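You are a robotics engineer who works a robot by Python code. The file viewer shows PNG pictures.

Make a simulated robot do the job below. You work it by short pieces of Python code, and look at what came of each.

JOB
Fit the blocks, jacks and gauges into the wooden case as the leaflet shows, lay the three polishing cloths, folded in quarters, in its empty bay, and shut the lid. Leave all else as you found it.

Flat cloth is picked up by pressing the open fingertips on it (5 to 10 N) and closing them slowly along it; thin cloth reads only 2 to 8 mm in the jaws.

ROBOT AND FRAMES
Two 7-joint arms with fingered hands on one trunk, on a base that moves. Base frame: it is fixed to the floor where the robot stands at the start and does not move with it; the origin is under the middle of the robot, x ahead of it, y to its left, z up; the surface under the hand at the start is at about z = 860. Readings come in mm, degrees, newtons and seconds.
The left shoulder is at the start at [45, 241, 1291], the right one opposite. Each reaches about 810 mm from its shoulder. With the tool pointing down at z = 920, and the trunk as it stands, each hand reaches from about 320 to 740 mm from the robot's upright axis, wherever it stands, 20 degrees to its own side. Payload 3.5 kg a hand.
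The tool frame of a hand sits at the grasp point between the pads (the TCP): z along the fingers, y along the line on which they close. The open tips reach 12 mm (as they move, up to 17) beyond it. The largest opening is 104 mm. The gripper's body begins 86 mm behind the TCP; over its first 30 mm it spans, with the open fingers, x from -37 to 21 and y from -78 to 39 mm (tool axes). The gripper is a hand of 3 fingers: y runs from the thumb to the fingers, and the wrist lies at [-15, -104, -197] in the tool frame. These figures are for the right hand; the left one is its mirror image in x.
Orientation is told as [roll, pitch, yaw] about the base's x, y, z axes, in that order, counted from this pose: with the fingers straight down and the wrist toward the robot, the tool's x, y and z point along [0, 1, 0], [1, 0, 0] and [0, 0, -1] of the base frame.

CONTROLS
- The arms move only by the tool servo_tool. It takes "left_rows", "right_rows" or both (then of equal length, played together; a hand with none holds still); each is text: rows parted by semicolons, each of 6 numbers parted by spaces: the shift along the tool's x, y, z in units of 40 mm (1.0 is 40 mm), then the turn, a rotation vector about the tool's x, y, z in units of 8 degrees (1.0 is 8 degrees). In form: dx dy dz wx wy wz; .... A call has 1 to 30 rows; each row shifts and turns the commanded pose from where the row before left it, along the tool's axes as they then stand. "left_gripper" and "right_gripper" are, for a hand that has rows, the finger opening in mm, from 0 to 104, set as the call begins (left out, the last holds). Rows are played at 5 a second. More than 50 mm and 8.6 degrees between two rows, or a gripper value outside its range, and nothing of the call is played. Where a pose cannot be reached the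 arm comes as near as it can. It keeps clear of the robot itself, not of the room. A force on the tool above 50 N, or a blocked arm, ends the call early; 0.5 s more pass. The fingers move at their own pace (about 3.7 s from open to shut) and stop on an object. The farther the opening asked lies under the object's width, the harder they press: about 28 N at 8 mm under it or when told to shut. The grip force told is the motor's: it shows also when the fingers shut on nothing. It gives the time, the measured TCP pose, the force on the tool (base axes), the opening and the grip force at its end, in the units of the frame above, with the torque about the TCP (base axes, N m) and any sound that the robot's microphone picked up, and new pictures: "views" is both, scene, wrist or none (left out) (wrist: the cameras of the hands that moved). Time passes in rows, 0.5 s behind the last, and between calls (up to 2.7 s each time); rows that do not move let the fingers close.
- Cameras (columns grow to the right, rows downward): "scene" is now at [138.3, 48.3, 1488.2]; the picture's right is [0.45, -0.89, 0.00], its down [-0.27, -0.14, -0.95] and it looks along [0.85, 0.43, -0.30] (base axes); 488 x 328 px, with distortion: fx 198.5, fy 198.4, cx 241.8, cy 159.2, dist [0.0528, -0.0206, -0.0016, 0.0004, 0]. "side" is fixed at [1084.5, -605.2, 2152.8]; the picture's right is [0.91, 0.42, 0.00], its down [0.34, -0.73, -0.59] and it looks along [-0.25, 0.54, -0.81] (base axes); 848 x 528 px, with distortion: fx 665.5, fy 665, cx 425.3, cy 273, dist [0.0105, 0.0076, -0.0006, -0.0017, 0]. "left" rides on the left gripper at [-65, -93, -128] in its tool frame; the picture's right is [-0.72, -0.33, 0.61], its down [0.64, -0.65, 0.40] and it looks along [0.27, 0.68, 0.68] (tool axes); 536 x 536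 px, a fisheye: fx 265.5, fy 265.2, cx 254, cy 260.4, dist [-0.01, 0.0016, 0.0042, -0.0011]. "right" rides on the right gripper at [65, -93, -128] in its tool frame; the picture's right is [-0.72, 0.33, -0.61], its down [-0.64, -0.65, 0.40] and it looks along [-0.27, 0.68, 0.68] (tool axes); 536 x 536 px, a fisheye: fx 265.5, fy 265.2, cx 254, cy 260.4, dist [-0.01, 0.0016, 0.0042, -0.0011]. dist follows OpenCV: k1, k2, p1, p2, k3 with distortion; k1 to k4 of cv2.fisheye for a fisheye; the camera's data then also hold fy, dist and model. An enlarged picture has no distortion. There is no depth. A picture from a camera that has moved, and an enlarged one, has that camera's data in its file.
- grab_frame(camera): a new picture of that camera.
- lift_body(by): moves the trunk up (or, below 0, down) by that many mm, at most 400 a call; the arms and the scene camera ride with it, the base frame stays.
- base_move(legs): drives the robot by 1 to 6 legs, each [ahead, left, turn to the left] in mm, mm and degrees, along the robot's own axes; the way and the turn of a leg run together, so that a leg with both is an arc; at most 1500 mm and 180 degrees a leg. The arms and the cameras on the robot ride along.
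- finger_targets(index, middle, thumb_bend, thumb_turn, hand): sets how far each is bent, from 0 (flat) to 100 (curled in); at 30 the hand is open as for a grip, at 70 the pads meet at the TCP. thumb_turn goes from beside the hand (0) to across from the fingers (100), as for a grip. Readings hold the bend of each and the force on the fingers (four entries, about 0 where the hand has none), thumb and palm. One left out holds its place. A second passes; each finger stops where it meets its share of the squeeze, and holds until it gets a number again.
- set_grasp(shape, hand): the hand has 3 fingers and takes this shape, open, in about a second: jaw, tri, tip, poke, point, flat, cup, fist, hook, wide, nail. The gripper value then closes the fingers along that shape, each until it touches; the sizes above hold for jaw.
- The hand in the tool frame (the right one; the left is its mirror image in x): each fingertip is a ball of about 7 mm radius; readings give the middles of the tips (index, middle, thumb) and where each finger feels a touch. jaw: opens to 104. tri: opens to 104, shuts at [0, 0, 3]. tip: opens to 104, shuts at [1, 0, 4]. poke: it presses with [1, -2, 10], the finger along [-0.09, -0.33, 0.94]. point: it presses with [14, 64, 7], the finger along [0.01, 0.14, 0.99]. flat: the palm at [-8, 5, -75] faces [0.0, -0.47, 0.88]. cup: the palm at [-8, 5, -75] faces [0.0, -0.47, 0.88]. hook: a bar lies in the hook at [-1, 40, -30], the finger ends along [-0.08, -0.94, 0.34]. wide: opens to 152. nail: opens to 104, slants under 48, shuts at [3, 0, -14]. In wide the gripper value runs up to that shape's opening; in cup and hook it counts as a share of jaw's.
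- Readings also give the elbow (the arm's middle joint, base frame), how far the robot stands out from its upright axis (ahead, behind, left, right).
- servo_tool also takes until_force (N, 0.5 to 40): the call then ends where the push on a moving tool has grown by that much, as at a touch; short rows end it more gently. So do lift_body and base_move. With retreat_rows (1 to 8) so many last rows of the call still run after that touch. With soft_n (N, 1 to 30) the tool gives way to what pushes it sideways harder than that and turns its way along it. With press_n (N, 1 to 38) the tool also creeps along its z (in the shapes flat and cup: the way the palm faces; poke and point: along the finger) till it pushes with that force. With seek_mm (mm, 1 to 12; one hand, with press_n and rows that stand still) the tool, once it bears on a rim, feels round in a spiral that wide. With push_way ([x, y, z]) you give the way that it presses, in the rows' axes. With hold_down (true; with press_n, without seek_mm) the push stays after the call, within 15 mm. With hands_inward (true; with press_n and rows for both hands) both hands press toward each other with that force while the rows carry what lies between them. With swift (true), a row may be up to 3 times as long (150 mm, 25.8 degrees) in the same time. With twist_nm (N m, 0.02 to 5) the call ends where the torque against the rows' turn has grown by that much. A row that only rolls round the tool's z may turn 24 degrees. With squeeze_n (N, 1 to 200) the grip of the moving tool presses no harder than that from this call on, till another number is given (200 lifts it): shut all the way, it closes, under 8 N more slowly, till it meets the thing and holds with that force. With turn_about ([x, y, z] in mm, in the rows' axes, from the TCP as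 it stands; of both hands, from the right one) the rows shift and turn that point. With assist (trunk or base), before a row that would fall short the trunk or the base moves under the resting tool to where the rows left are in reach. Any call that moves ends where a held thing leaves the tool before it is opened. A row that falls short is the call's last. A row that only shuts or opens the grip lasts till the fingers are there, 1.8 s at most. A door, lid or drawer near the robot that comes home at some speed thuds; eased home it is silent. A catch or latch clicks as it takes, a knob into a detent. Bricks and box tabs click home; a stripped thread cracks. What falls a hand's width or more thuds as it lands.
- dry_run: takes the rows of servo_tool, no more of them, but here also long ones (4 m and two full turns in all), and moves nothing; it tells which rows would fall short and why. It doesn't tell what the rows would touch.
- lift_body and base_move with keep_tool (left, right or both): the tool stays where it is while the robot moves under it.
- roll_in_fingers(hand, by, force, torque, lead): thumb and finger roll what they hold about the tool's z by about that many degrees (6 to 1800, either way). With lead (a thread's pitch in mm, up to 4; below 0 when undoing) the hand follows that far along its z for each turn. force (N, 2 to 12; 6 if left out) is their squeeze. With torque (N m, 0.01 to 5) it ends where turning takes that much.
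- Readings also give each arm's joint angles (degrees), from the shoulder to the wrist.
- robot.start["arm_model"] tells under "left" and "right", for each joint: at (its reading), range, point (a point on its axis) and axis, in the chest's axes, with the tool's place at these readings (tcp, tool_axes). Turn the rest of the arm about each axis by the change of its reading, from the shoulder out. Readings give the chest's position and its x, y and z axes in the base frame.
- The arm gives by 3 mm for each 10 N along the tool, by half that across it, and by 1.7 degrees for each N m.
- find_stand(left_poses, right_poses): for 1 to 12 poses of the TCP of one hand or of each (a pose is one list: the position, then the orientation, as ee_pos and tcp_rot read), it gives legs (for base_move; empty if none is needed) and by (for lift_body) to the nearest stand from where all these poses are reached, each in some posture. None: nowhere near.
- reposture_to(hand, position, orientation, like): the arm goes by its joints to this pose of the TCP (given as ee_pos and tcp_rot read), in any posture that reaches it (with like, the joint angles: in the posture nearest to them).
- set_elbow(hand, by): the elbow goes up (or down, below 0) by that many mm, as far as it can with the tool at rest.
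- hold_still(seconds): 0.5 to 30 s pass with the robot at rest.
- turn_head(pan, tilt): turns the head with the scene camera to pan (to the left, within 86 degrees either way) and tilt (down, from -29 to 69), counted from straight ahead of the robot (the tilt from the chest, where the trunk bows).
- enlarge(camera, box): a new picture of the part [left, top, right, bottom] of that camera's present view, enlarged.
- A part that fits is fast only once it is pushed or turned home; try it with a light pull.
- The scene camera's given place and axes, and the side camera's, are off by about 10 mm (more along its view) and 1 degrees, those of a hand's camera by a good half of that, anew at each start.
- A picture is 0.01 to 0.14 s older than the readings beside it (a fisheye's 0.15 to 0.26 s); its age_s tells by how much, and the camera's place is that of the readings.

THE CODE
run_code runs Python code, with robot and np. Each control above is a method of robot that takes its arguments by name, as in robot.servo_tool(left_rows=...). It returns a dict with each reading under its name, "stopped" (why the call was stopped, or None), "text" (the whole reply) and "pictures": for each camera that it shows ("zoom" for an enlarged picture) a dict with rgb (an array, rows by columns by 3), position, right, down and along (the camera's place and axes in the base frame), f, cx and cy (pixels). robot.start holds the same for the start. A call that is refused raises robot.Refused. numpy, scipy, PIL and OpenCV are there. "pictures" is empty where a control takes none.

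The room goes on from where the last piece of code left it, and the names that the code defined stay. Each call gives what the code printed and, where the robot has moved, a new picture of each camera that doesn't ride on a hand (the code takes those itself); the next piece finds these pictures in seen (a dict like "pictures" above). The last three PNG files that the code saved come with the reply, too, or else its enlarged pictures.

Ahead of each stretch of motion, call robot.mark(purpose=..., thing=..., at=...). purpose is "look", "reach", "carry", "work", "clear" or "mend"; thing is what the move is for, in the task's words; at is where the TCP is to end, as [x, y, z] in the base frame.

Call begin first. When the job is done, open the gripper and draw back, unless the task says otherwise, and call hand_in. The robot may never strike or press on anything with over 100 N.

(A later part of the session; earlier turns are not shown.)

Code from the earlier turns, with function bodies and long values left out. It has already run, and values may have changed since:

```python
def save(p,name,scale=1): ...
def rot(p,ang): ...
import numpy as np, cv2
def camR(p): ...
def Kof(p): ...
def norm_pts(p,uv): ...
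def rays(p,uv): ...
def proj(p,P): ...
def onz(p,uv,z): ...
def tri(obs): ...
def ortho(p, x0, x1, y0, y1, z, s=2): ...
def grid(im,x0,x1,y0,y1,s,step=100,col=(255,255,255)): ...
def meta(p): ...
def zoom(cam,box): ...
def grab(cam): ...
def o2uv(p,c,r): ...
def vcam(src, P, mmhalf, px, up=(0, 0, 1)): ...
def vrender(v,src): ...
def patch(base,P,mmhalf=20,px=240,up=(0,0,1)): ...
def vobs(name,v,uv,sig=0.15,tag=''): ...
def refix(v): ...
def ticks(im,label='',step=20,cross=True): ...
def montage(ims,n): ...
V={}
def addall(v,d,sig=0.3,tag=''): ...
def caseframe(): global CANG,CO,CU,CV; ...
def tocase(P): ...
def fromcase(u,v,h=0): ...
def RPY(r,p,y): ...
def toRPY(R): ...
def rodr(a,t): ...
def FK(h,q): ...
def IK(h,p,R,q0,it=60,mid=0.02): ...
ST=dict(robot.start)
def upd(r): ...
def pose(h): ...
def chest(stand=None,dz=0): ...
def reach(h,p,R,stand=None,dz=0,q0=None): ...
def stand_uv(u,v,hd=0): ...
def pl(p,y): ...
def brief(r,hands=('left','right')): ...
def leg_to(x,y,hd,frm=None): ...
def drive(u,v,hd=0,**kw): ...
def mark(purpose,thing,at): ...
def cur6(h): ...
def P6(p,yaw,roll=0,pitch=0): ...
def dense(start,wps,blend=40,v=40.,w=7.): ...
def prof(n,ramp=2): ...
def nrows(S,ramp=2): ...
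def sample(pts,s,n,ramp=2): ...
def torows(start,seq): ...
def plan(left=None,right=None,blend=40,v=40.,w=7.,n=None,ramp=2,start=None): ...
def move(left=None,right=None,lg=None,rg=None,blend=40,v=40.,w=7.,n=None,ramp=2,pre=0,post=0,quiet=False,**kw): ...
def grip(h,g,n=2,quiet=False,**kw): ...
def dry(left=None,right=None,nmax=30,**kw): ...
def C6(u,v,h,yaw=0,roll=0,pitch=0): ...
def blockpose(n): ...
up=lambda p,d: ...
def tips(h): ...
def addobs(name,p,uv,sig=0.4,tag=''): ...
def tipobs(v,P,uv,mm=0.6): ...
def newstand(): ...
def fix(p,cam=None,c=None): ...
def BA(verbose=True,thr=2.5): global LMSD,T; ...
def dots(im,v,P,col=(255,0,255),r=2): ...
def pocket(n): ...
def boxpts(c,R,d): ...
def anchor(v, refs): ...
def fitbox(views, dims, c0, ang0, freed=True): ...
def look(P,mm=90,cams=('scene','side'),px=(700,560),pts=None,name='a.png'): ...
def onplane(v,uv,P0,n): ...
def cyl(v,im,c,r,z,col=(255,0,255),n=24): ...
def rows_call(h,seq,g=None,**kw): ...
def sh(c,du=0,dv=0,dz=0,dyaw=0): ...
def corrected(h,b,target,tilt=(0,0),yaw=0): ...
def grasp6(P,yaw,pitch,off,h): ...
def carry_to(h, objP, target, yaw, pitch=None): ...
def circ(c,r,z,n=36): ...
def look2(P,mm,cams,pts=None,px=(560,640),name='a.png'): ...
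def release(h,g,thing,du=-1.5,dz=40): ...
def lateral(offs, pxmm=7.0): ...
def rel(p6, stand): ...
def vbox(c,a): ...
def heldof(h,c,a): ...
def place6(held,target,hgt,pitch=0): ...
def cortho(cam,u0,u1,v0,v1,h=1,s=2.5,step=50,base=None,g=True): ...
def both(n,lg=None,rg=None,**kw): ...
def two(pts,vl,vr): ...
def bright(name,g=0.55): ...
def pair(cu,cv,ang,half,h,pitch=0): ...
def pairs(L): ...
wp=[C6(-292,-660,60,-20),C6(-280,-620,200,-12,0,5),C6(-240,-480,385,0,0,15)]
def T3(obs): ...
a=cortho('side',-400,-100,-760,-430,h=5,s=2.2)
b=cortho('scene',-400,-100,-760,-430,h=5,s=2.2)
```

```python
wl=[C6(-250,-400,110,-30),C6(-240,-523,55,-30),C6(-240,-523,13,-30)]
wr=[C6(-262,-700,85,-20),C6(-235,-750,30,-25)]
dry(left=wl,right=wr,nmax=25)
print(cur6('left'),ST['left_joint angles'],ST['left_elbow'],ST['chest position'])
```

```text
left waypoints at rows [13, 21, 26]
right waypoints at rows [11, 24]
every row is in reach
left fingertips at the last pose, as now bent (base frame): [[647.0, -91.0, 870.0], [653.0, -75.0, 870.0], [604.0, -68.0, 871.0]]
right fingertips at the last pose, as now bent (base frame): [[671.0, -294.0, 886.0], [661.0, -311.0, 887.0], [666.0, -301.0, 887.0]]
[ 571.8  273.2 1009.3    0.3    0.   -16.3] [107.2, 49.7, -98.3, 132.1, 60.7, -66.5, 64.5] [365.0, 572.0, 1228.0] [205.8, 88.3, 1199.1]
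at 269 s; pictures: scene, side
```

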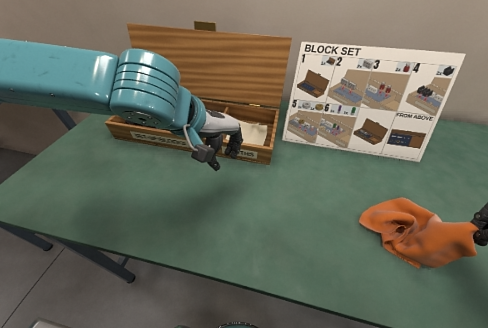

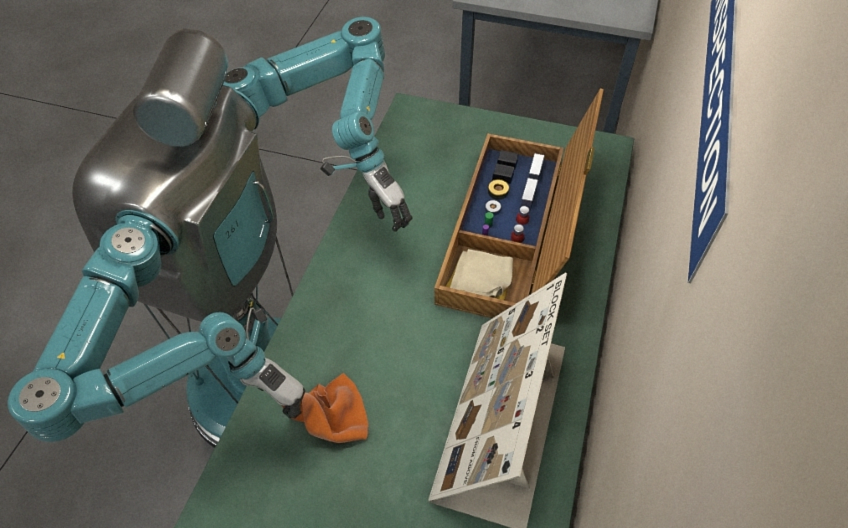

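```python
wl=[C6(-250,-400,115,-30),C6(-241,-515,55,-30)]
wr=[C6(-265,-705,85,-20),C6(-245,-765,35,-25)]
mark('work','orange cloth',wr[-1][:3])
move(left=wl,right=wr,lg=30,v=32)
look2(fromcase(-250,-620,20),170,['right','scene'],px=(760,760))
look2(fromcase(-250,-620,20),170,['side','left'],px=(760,760),name='b.png')
```

```text
rows 14 t=272.1 stopped=None base=[157.0, 81.8, 9.1]
 left pos [625.0, -69.1, 916.3] uvh [-241.  -515.3   55.4] rot [0.2, 0.2, -21.0] F [-0.4, 0.8, -0.1] T [-0.11, -0.07, -0.01] gap 28.5 grip 0.1 elbow [473.0, 254.0, 1133.0] q [84.7, -17.8, -93.4, 74.1, 44.0, -71.7, 68.7]
 right pos [660.3, -315.3, 894.9] uvh [-244.4 -764.    34. ] rot [0.1, 0.0, -15.7] F [-0.4, 0.8, 0.6] T [-0.11, 0.01, -0.02] gap 0.0 grip 27.7 elbow [333.0, -441.0, 1189.0] q [74.2, 91.1, -88.4, 118.3, -137.6, 53.1, -107.9]
  left joints allow a turn about the tool's z of: [80.0, -10.0]
  right joints allow a turn about the tool's z of: [310.0, -30.0]
at 272 s; pictures: scene, side, a.png, b.png
```

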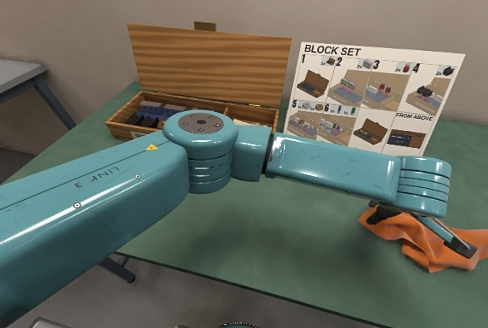

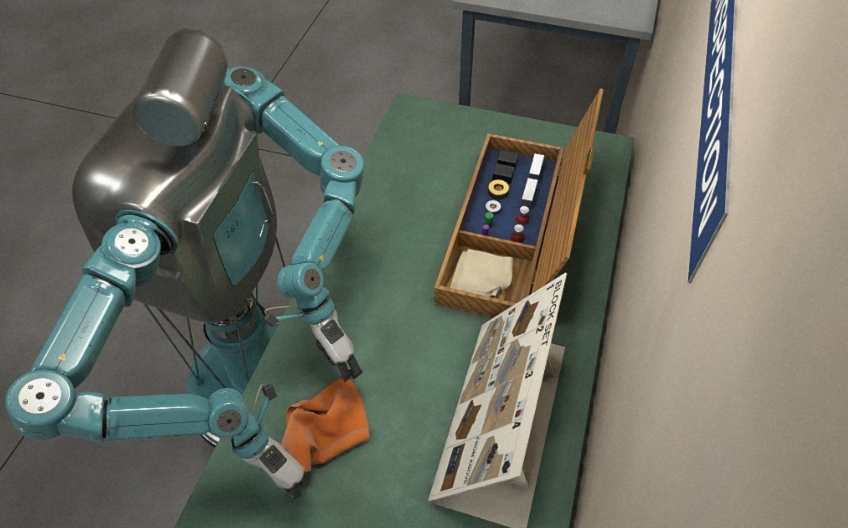

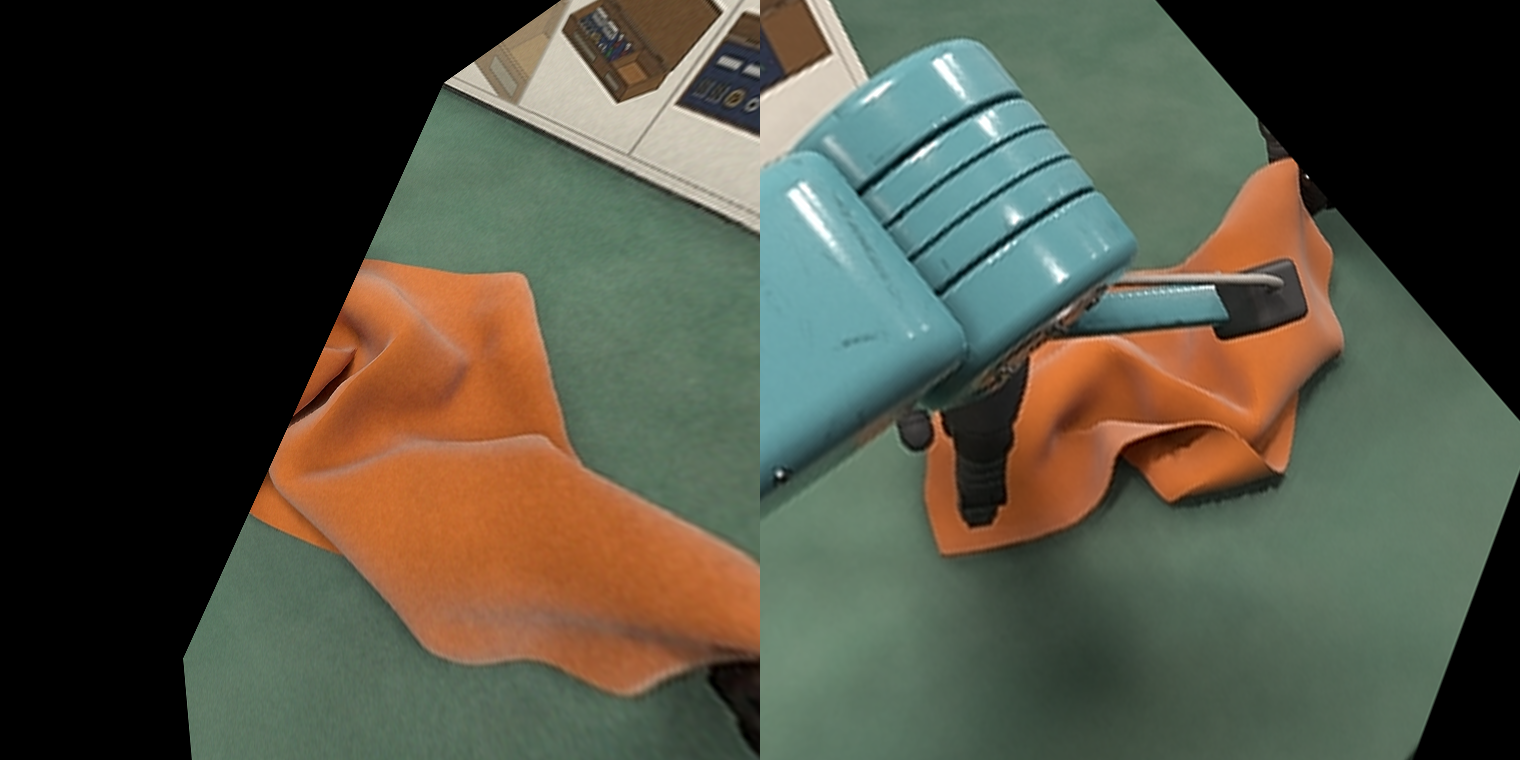

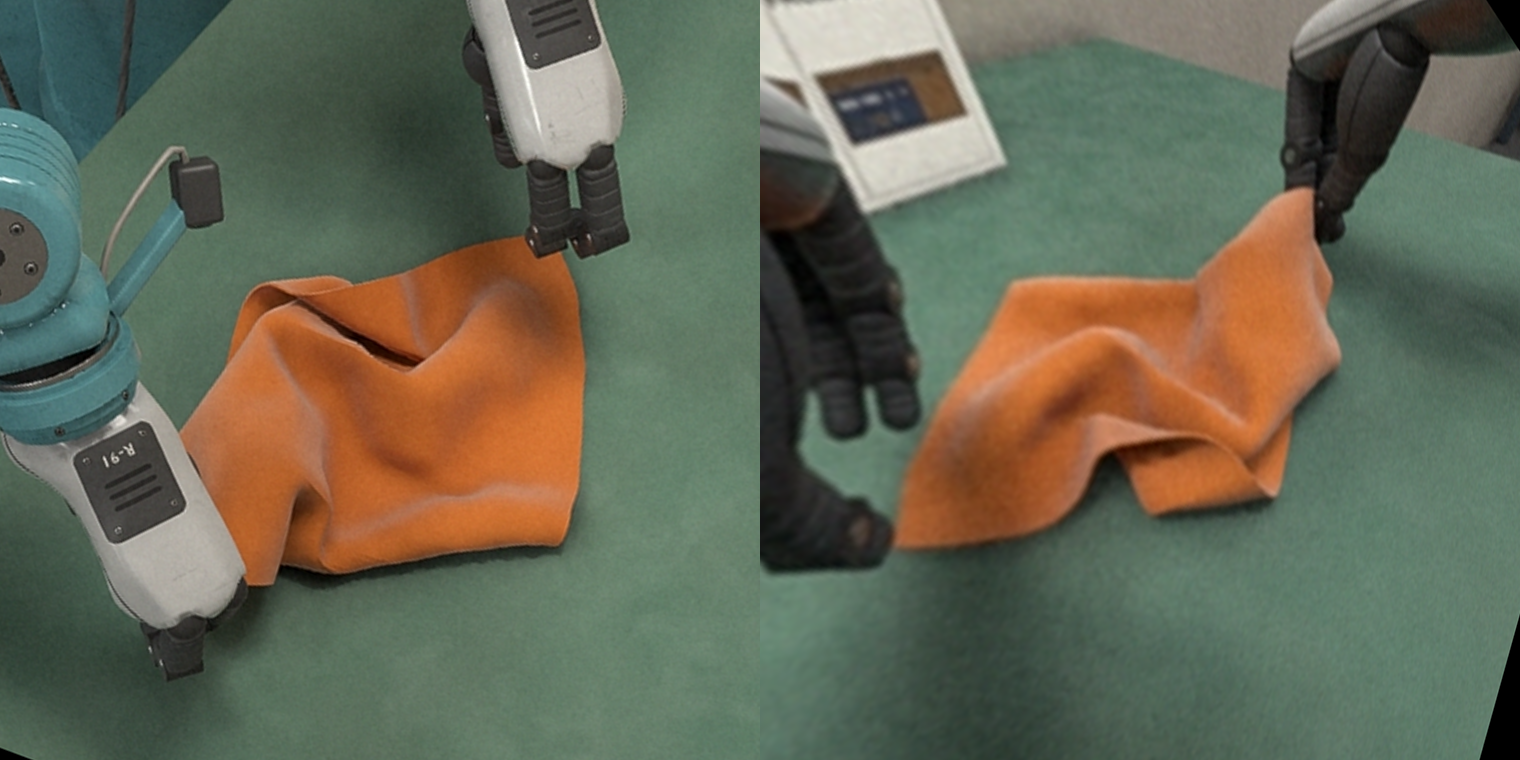

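```python
print('gamma',T3([('c',(941-760,555)),('l',(893-760,548))]))
print('alpha',T3([('c',(1170-760,503)),('l',(1155-760,516))]))
print('fold',T3([('c',(1283-760,473)),('l',(1275-760,498))]))
a=cortho('side',-400,-100,-800,-450,h=5,s=2.1); b=cortho('left',-400,-100,-800,-450,h=5,s=2.1)
save(np.hstack([a,b]),'a.png')
look2(fromcase(-265,-740,25),70,['right','left'],px=(760,760),name='b.png')
```

```text
gamma (array([-234.5, -504.4,   -0.7]), [0.5, 0.5])
alpha (array([-292.9, -587. ,   -3.3]), [0.5, 0.5])
fold (array([-323.5, -626.7,    1.8]), [0.5, 0.5])
at 272 s; pictures: a.png, b.png
```

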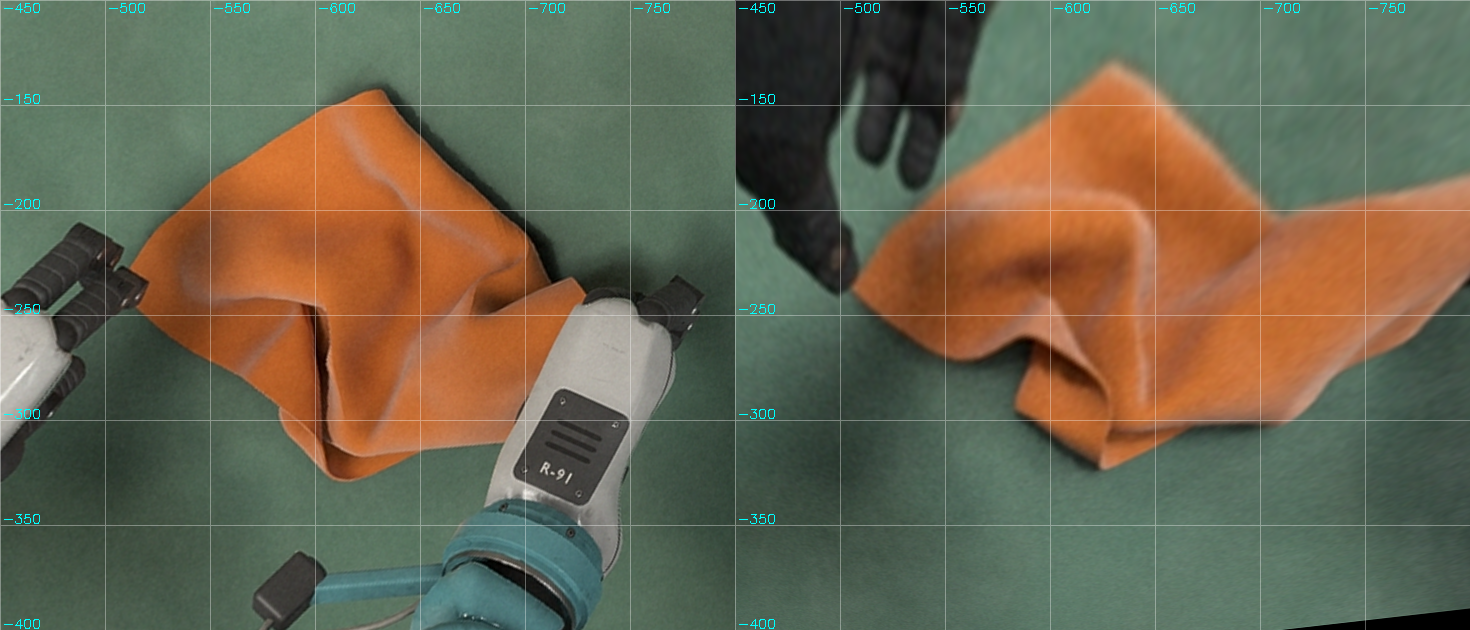

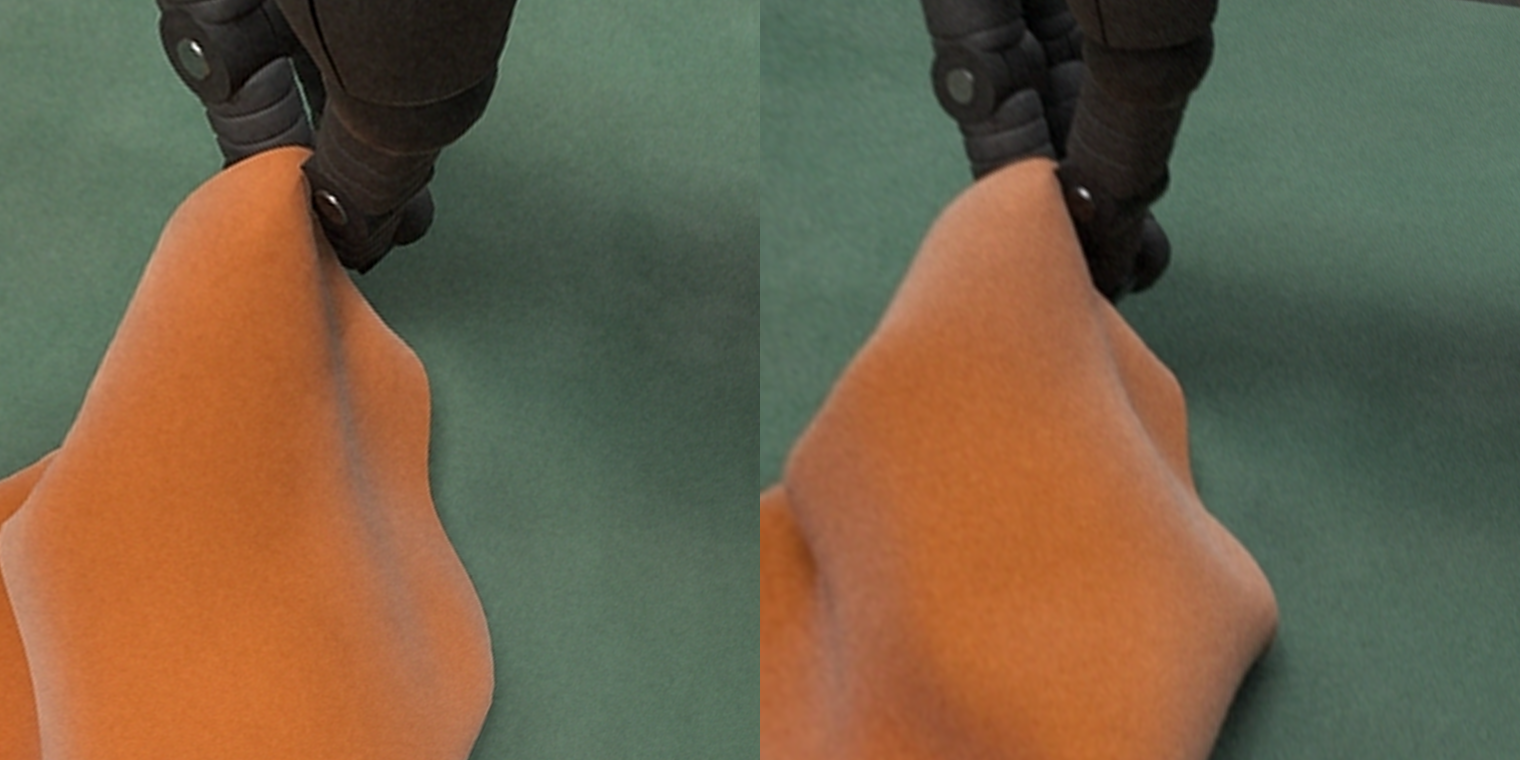

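```python
g=C6(-229,-531,14,-39)
mark('reach','orange cloth',g[:3])
move(left=[C6(-230,-530,30,-38),g],v=15,blend=10)
mark('work','orange cloth',g[:3])
grip('left',30,n=3,press_n=7)
grip('left',0,n=8,press_n=7)
look2(fromcase(-232,-535,10),70,['left','side'],px=(760,760))
```

```text
rows 6 t=273.8 stopped=None base=[157.0, 81.8, 9.1]
 left pos [639.6, -83.0, 874.8] uvh [-228.7 -531.3   13.9] rot [-0.4, -0.3, -29.9] F [0.2, 0.1, 0.2] T [0.0, 0.04, 0.0] gap 28.5 grip 0.2 elbow [463.0, 246.0, 1103.0] q [78.1, -19.2, -93.0, 64.7, 42.1, -60.9, 55.1]
  left joints allow a turn about the tool's z of: [50.0, -10.0]
t=274.6 stopped=None base=[157.0, 81.8, 9.1]
 left pos [639.1, -83.3, 872.6] uvh [-229.3 -531.5   11.7] rot [-0.4, -0.5, -30.0] F [-0.1, 0.1, 6.1] T [-0.07, -0.04, 0.0] gap 29.0 grip 0.0 elbow [462.0, 245.0, 1101.0] q [77.7, -19.2, -93.1, 64.5, 41.7, -60.5, 55.2]
  left_mean force: [0.19, 0.36, 3.09]
  left_touch: [None, None, [-3.6, -25.9, 11.7]]
  right_mean force: [-0.45, 0.94, 0.55]
  left joints allow a turn about the tool's z of: [50.0, -10.0]
  tips [[-6.2, 21.7, 3.8], [10.4, 22.3, 3.6], [0.1, -23.0, 2.5]] ff [0.1, 0.0, 0.0, 0.0, 1.8, 0.0]
t=277.9 stopped=None base=[157.0, 81.8, 9.1]
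 left pos [639.3, -83.6, 872.4] uvh [-229.1 -531.8   11.5] rot [0.0, -0.3, -30.0] F [-1.5, 0.2, 8.2] T [0.13, -0.05, 0.07] gap 0.0 grip 28.0 elbow [462.0, 244.0, 1101.0] q [77.7, -19.5, -93.1, 64.1, 41.7, -60.7, 54.9]
  left_mean force: [-1.38, 0.56, 6.66]
  right_mean force: [-0.45, 0.97, 0.58]
  left joints allow a turn about the tool's z of: [50.0, -10.0]
  tips [[-6.2, -4.2, 0.3], [12.6, 5.7, 3.6], [4.0, -0.5, 1.9]] ff [0.0, 0.0, 0.0, 0.0, 0.0, 0.1]
at 278 s; pictures: scene, side, a.png
```

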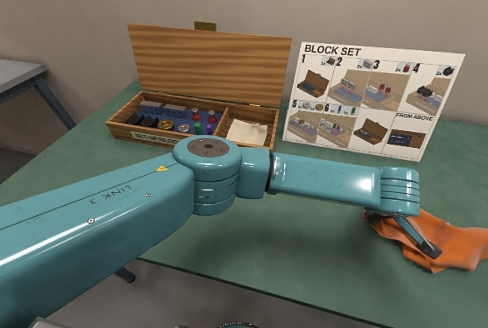

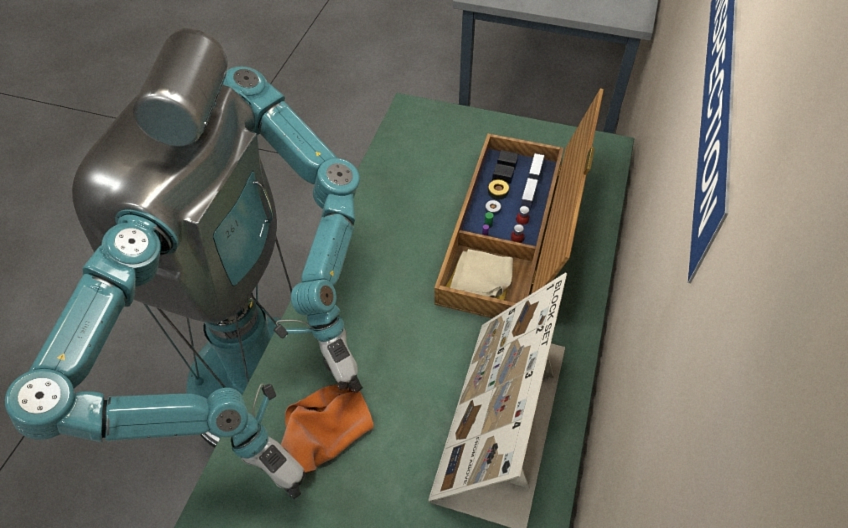

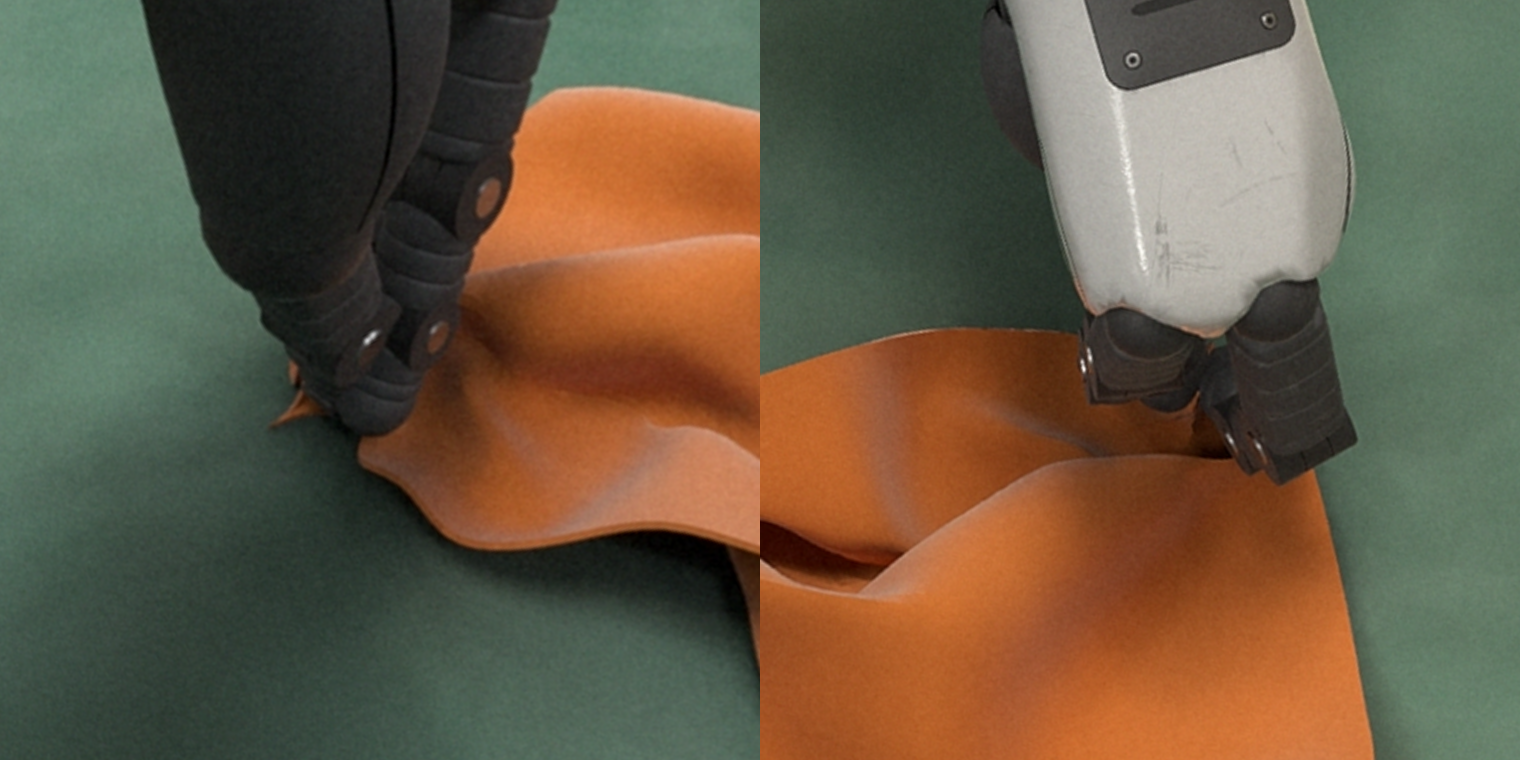

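```python
wl=[C6(-232,-515,60,-35),C6(-265,-420,170,-20,0,4),C6(-285,-335,200,-15,0,8)]
wr=[C6(-245,-760,70,-22),C6(-268,-675,170,-12,0,4),C6(-285,-592,200,-5,0,8)]
dry(left=wl,right=wr,nmax=25)
mark('work','orange cloth',wl[-1][:3])
move(left=wl,right=wr,v=26)
look2(fromcase(-285,-465,110),190,['right','scene'],px=(760,760))
look2(fromcase(-285,-465,110),190,['side','left'],px=(760,760),name='b.png')
```

```text
left waypoints at rows [4, 17, 26]
right waypoints at rows [4, 16, 26]
every row is in reach
left fingertips at the last pose, as now bent (base frame): [[549.0, 98.0, 1057.0], [560.0, 116.0, 1053.0], [554.0, 107.0, 1055.0]]
right fingertips at the last pose, as now bent (base frame): [[596.0, -145.0, 1057.0], [592.0, -164.0, 1058.0], [594.0, -154.0, 1058.0]]
rows 14 t=281.1 stopped=None base=[157.0, 81.8, 9.1]
 left pos [554.3, 103.8, 1057.5] uvh [-283.9 -333.5  196.6] rot [-0.1, 8.0, -6.1] F [0.0, 0.0, -1.2] T [-0.02, -0.08, 0.0] gap 0.0 grip 27.2 elbow [478.0, 405.0, 1230.0] q [103.3, 10.7, -81.1, 114.3, 70.1, -95.4, 86.1]
 right pos [594.4, -151.7, 1061.0] uvh [-284.1 -592.1  200.1] rot [0.0, 7.8, 3.6] F [0.1, 1.1, -0.5] T [-0.11, 0.0, -0.05] gap 0.0 grip 27.9 elbow [401.0, -416.0, 1204.0] q [96.7, 77.5, -70.9, 136.9, -103.2, 90.0, -116.4]
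  left joints allow a turn about the tool's z of: [180.0, -110.0]
  right joints allow a turn about the tool's z of: [310.0, -40.0]
at 282 s; pictures: scene, side, a.png, b.png
```

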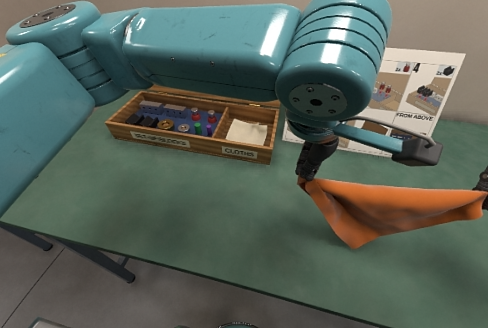

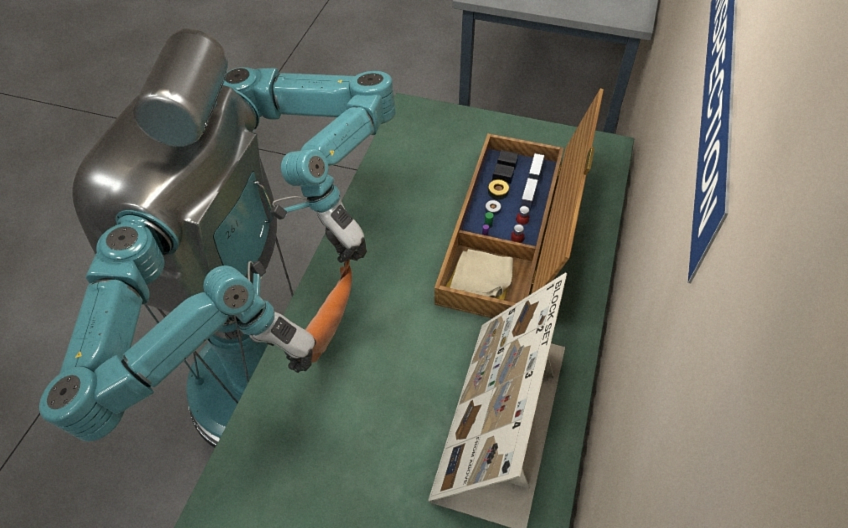

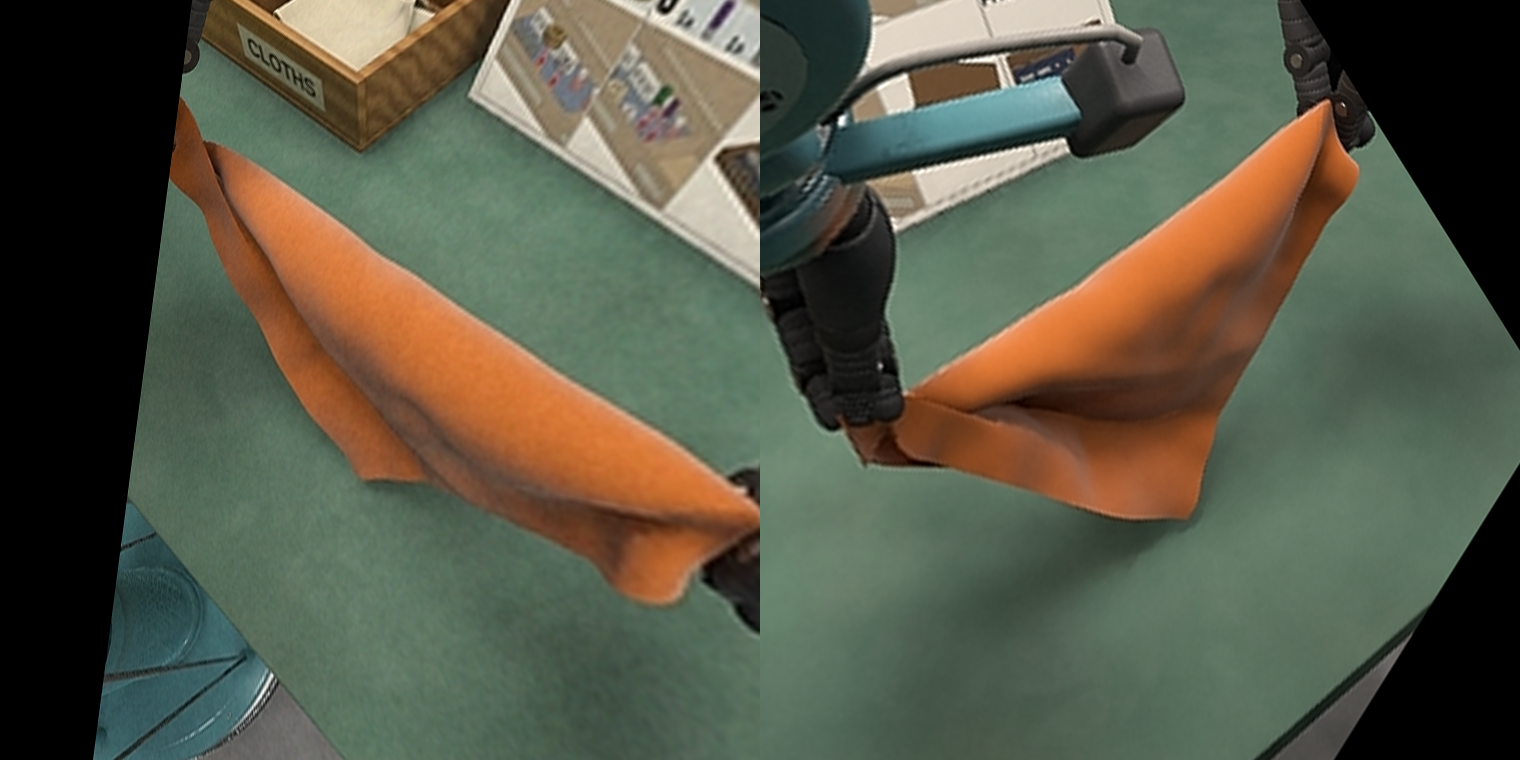

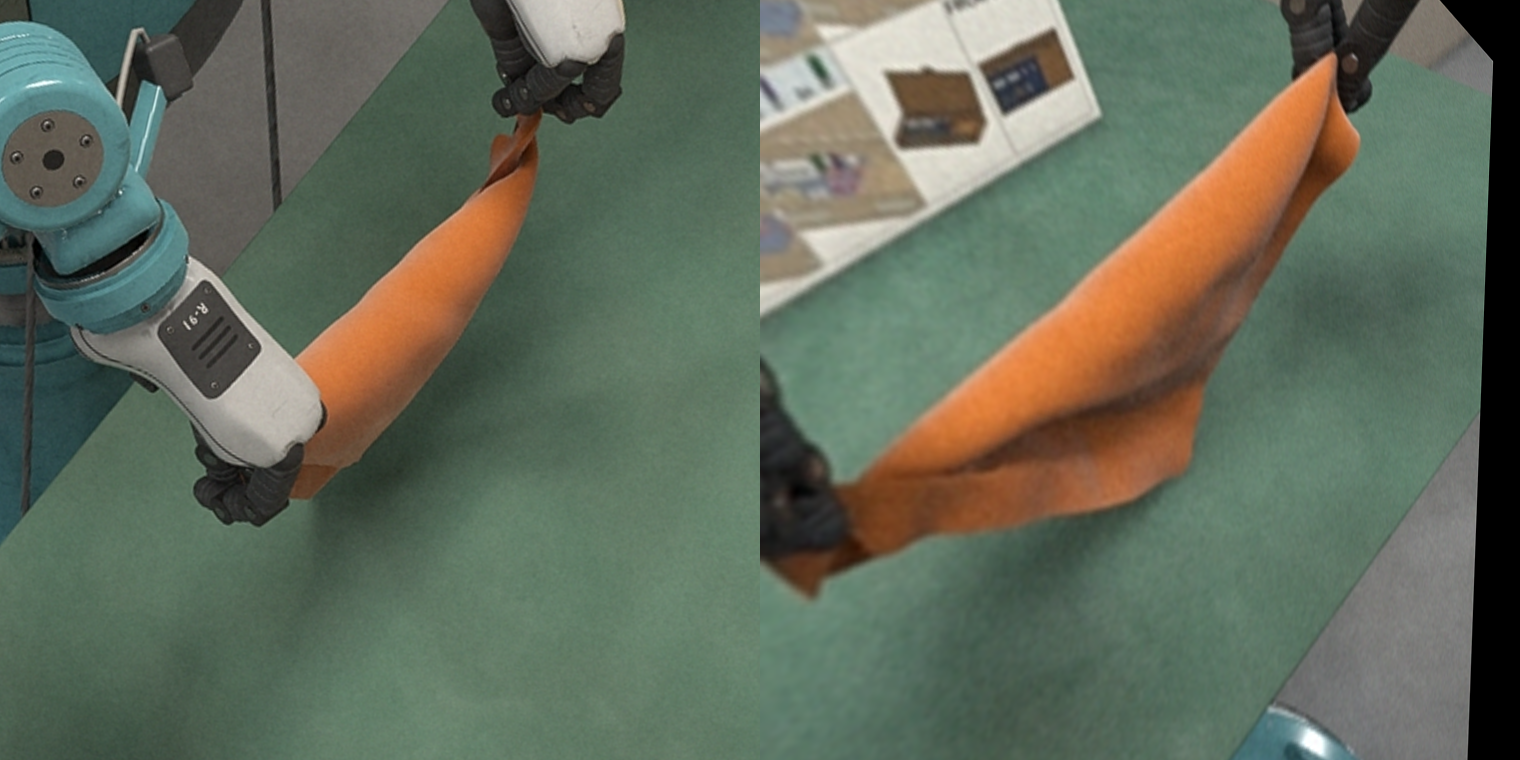

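```python
print('alpha',T3([('r',(360,479)),('c',(1191-760,519)),('l',(1187-760,472))]))
print('gamma tip',T3([('c',(865-760,465)),('l',(815-760,598))]))
look2(fromcase(-285,-340,180),60,['scene','left','side'],px=(520,600))
look2(fromcase(-285,-560,140),90,['side','right','left'],px=(520,600),name='b.png')
save(np.hstack([grab('right')['rgb'],grab('left')['rgb']]),'c.png')
```

```text
alpha (array([-316.5, -477.4,    7.9]), [0.6, 0.9, 1.4])
gamma tip (array([-293.6, -322.1,  174. ]), [0.0, 0.0])
at 282 s; pictures: a.png, b.png, c.png
```

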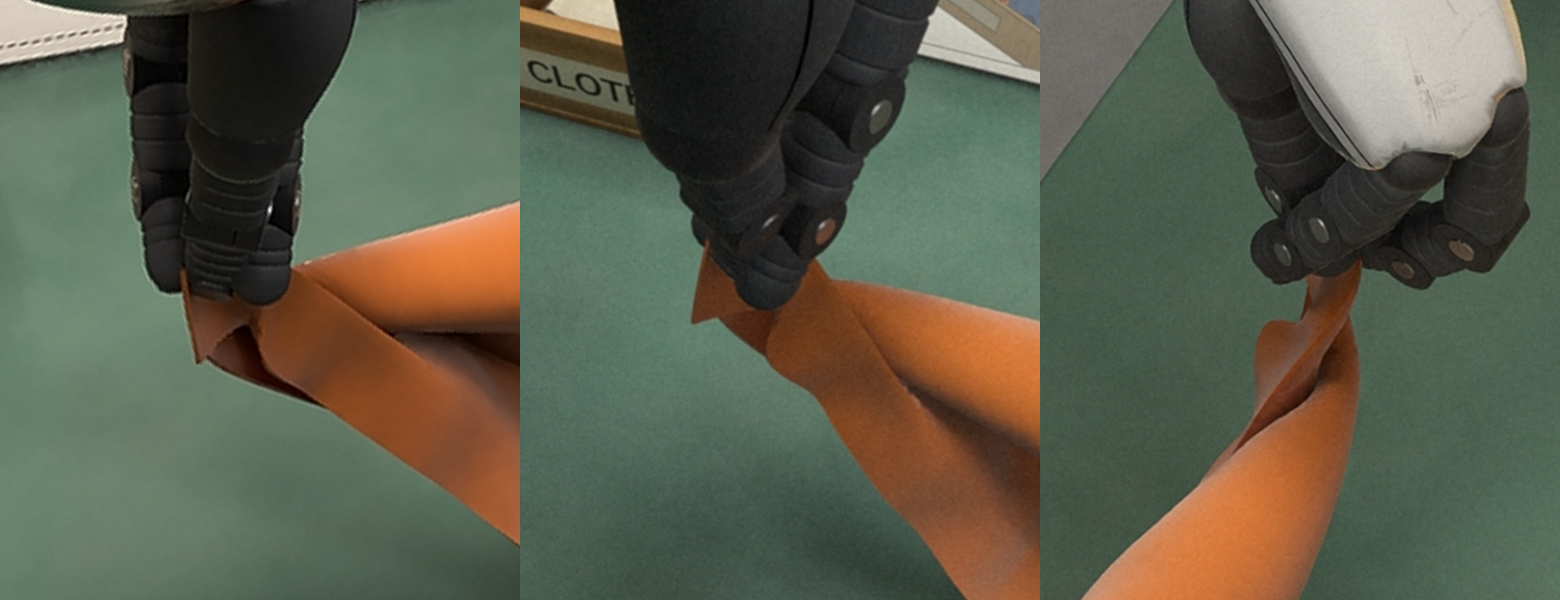

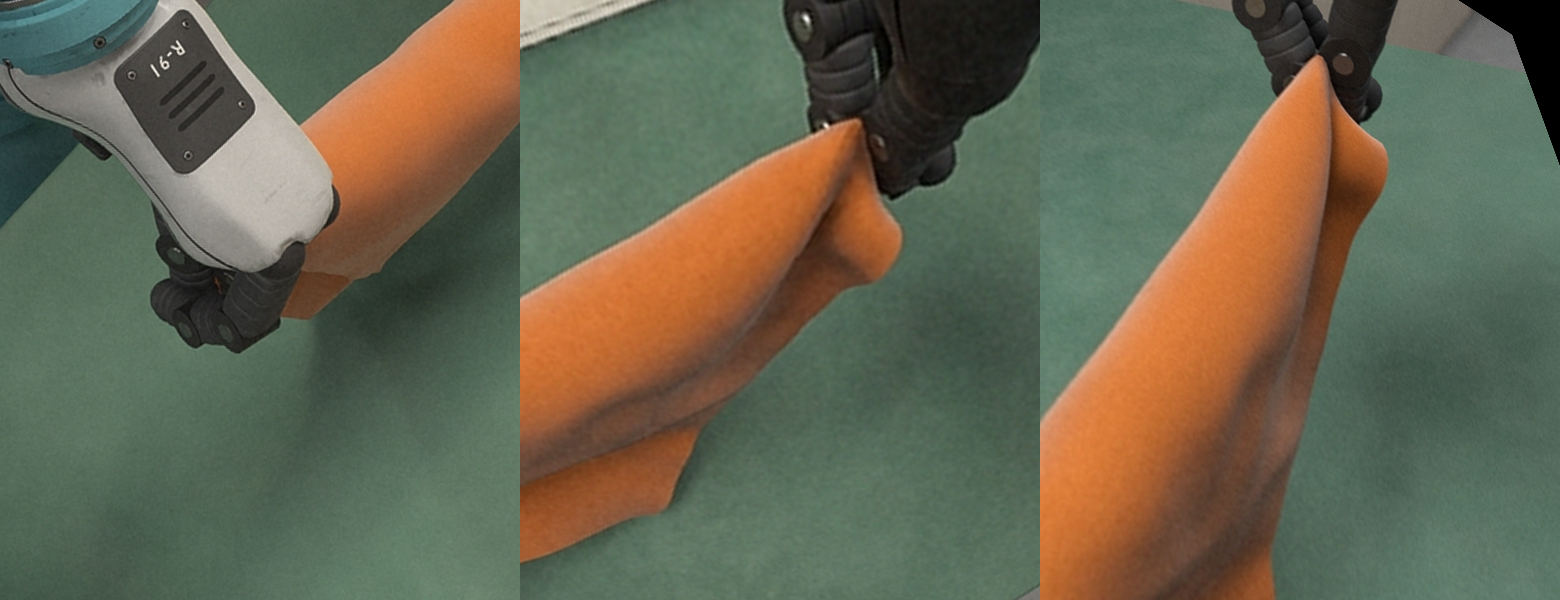

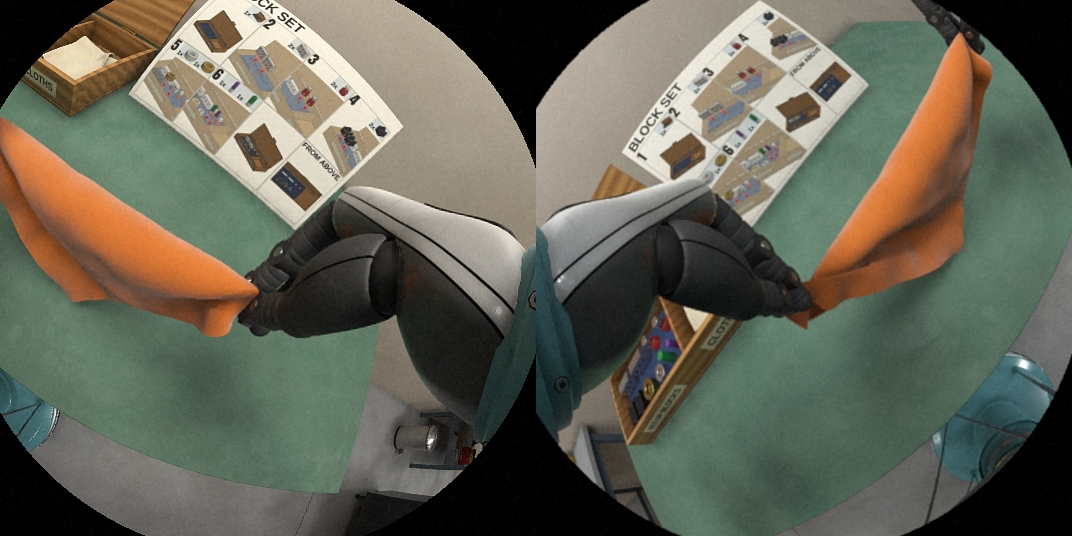

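```python
look2(fromcase(-285,-490,80),90,['side'],pts=[fromcase(-316.5,-477.4,7.9),fromcase(-285,-477,8),fromcase(-255,-477,8),fromcase(-285,-477,60),fromcase(-285,-477,120)],px=(900,900))
bright('a.png',1.3)
```

```text
at 282 s; pictures: a.png
```

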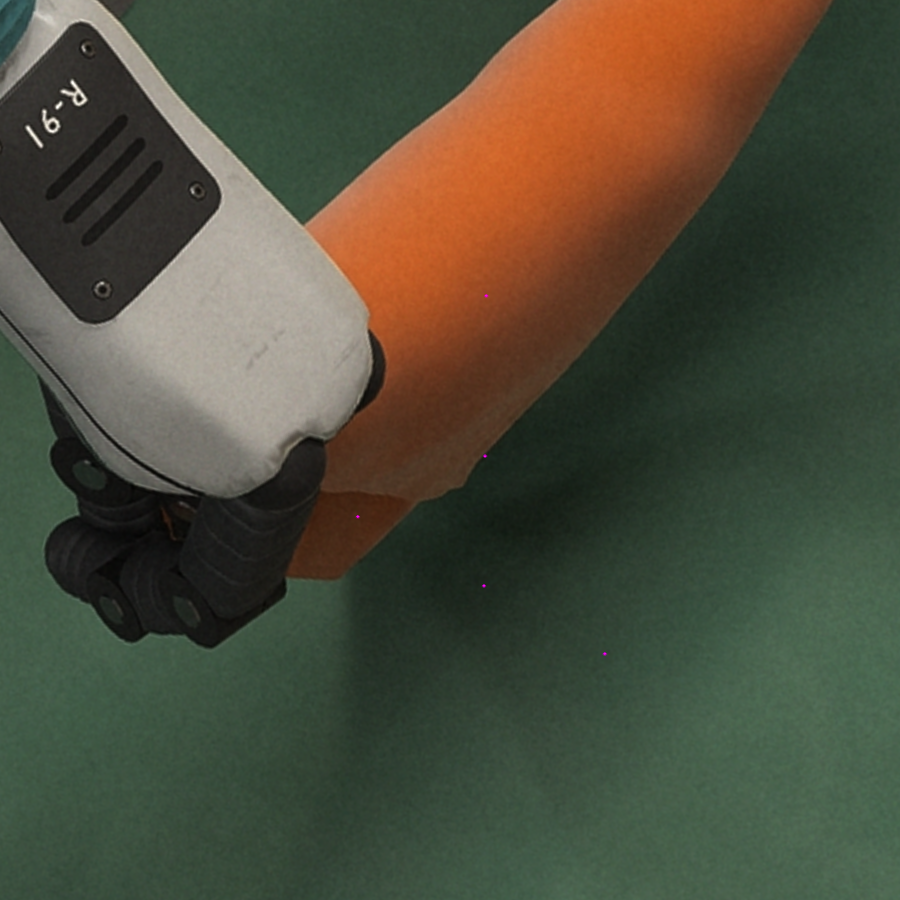

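```python
wl=[C6(-250,-335,186,-15,0,7),C6(-195,-335,130,-18,0,5),C6(-160,-338,60,-20,0,2)]
wr=[C6(-250,-594,186,-8,0,7),C6(-195,-600,125,-12,0,5),C6(-160,-608,40,-18,0,0)]
dry(left=wl,right=wr,nmax=25)
mark('work','orange cloth',wr[-1][:3])
move(left=wl,right=wr,v=20)
look2(fromcase(-230,-470,30),190,['right','scene'],px=(760,760))
look2(fromcase(-230,-470,30),190,['side','left'],px=(760,760),name='b.png')
```

```text
left waypoints at rows [5, 15, 26]
right waypoints at rows [4, 14, 26]
every row is in reach
left fingertips at the last pose, as now bent (base frame): [[672.0, 113.0, 918.0], [685.0, 130.0, 915.0], [680.0, 121.0, 918.0]]
right fingertips at the last pose, as now bent (base frame): [[722.0, -142.0, 896.0], [715.0, -160.0, 897.0], [719.0, -150.0, 898.0]]
rows 13 t=284.7 stopped=None base=[157.0, 81.8, 9.1]
 left pos [678.2, 118.0, 919.9] uvh [-159.3 -338.7   59. ] rot [0.0, 2.2, -10.9] F [-1.1, 0.7, -0.6] T [-0.12, -0.2, 0.0] gap 0.0 grip 28.1 elbow [476.0, 407.0, 1147.0] q [88.7, 11.4, -93.1, 92.5, 48.8, -70.4, 68.5]
 right pos [719.3, -148.3, 899.8] uvh [-160.1 -608.2   38.9] rot [0.1, 0.4, -8.7] F [-0.1, 0.8, -0.1] T [-0.13, 0.0, -0.01] gap 0.0 grip 28.5 elbow [456.0, -374.0, 1143.0] q [77.8, 63.0, -85.0, 114.1, -139.6, 71.3, -101.9]
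  left joints allow a turn about the tool's z of: [100.0, -90.0]
  right joints allow a turn about the tool's z of: [300.0, -40.0]
at 285 s; pictures: scene, side, a.png, b.png
```

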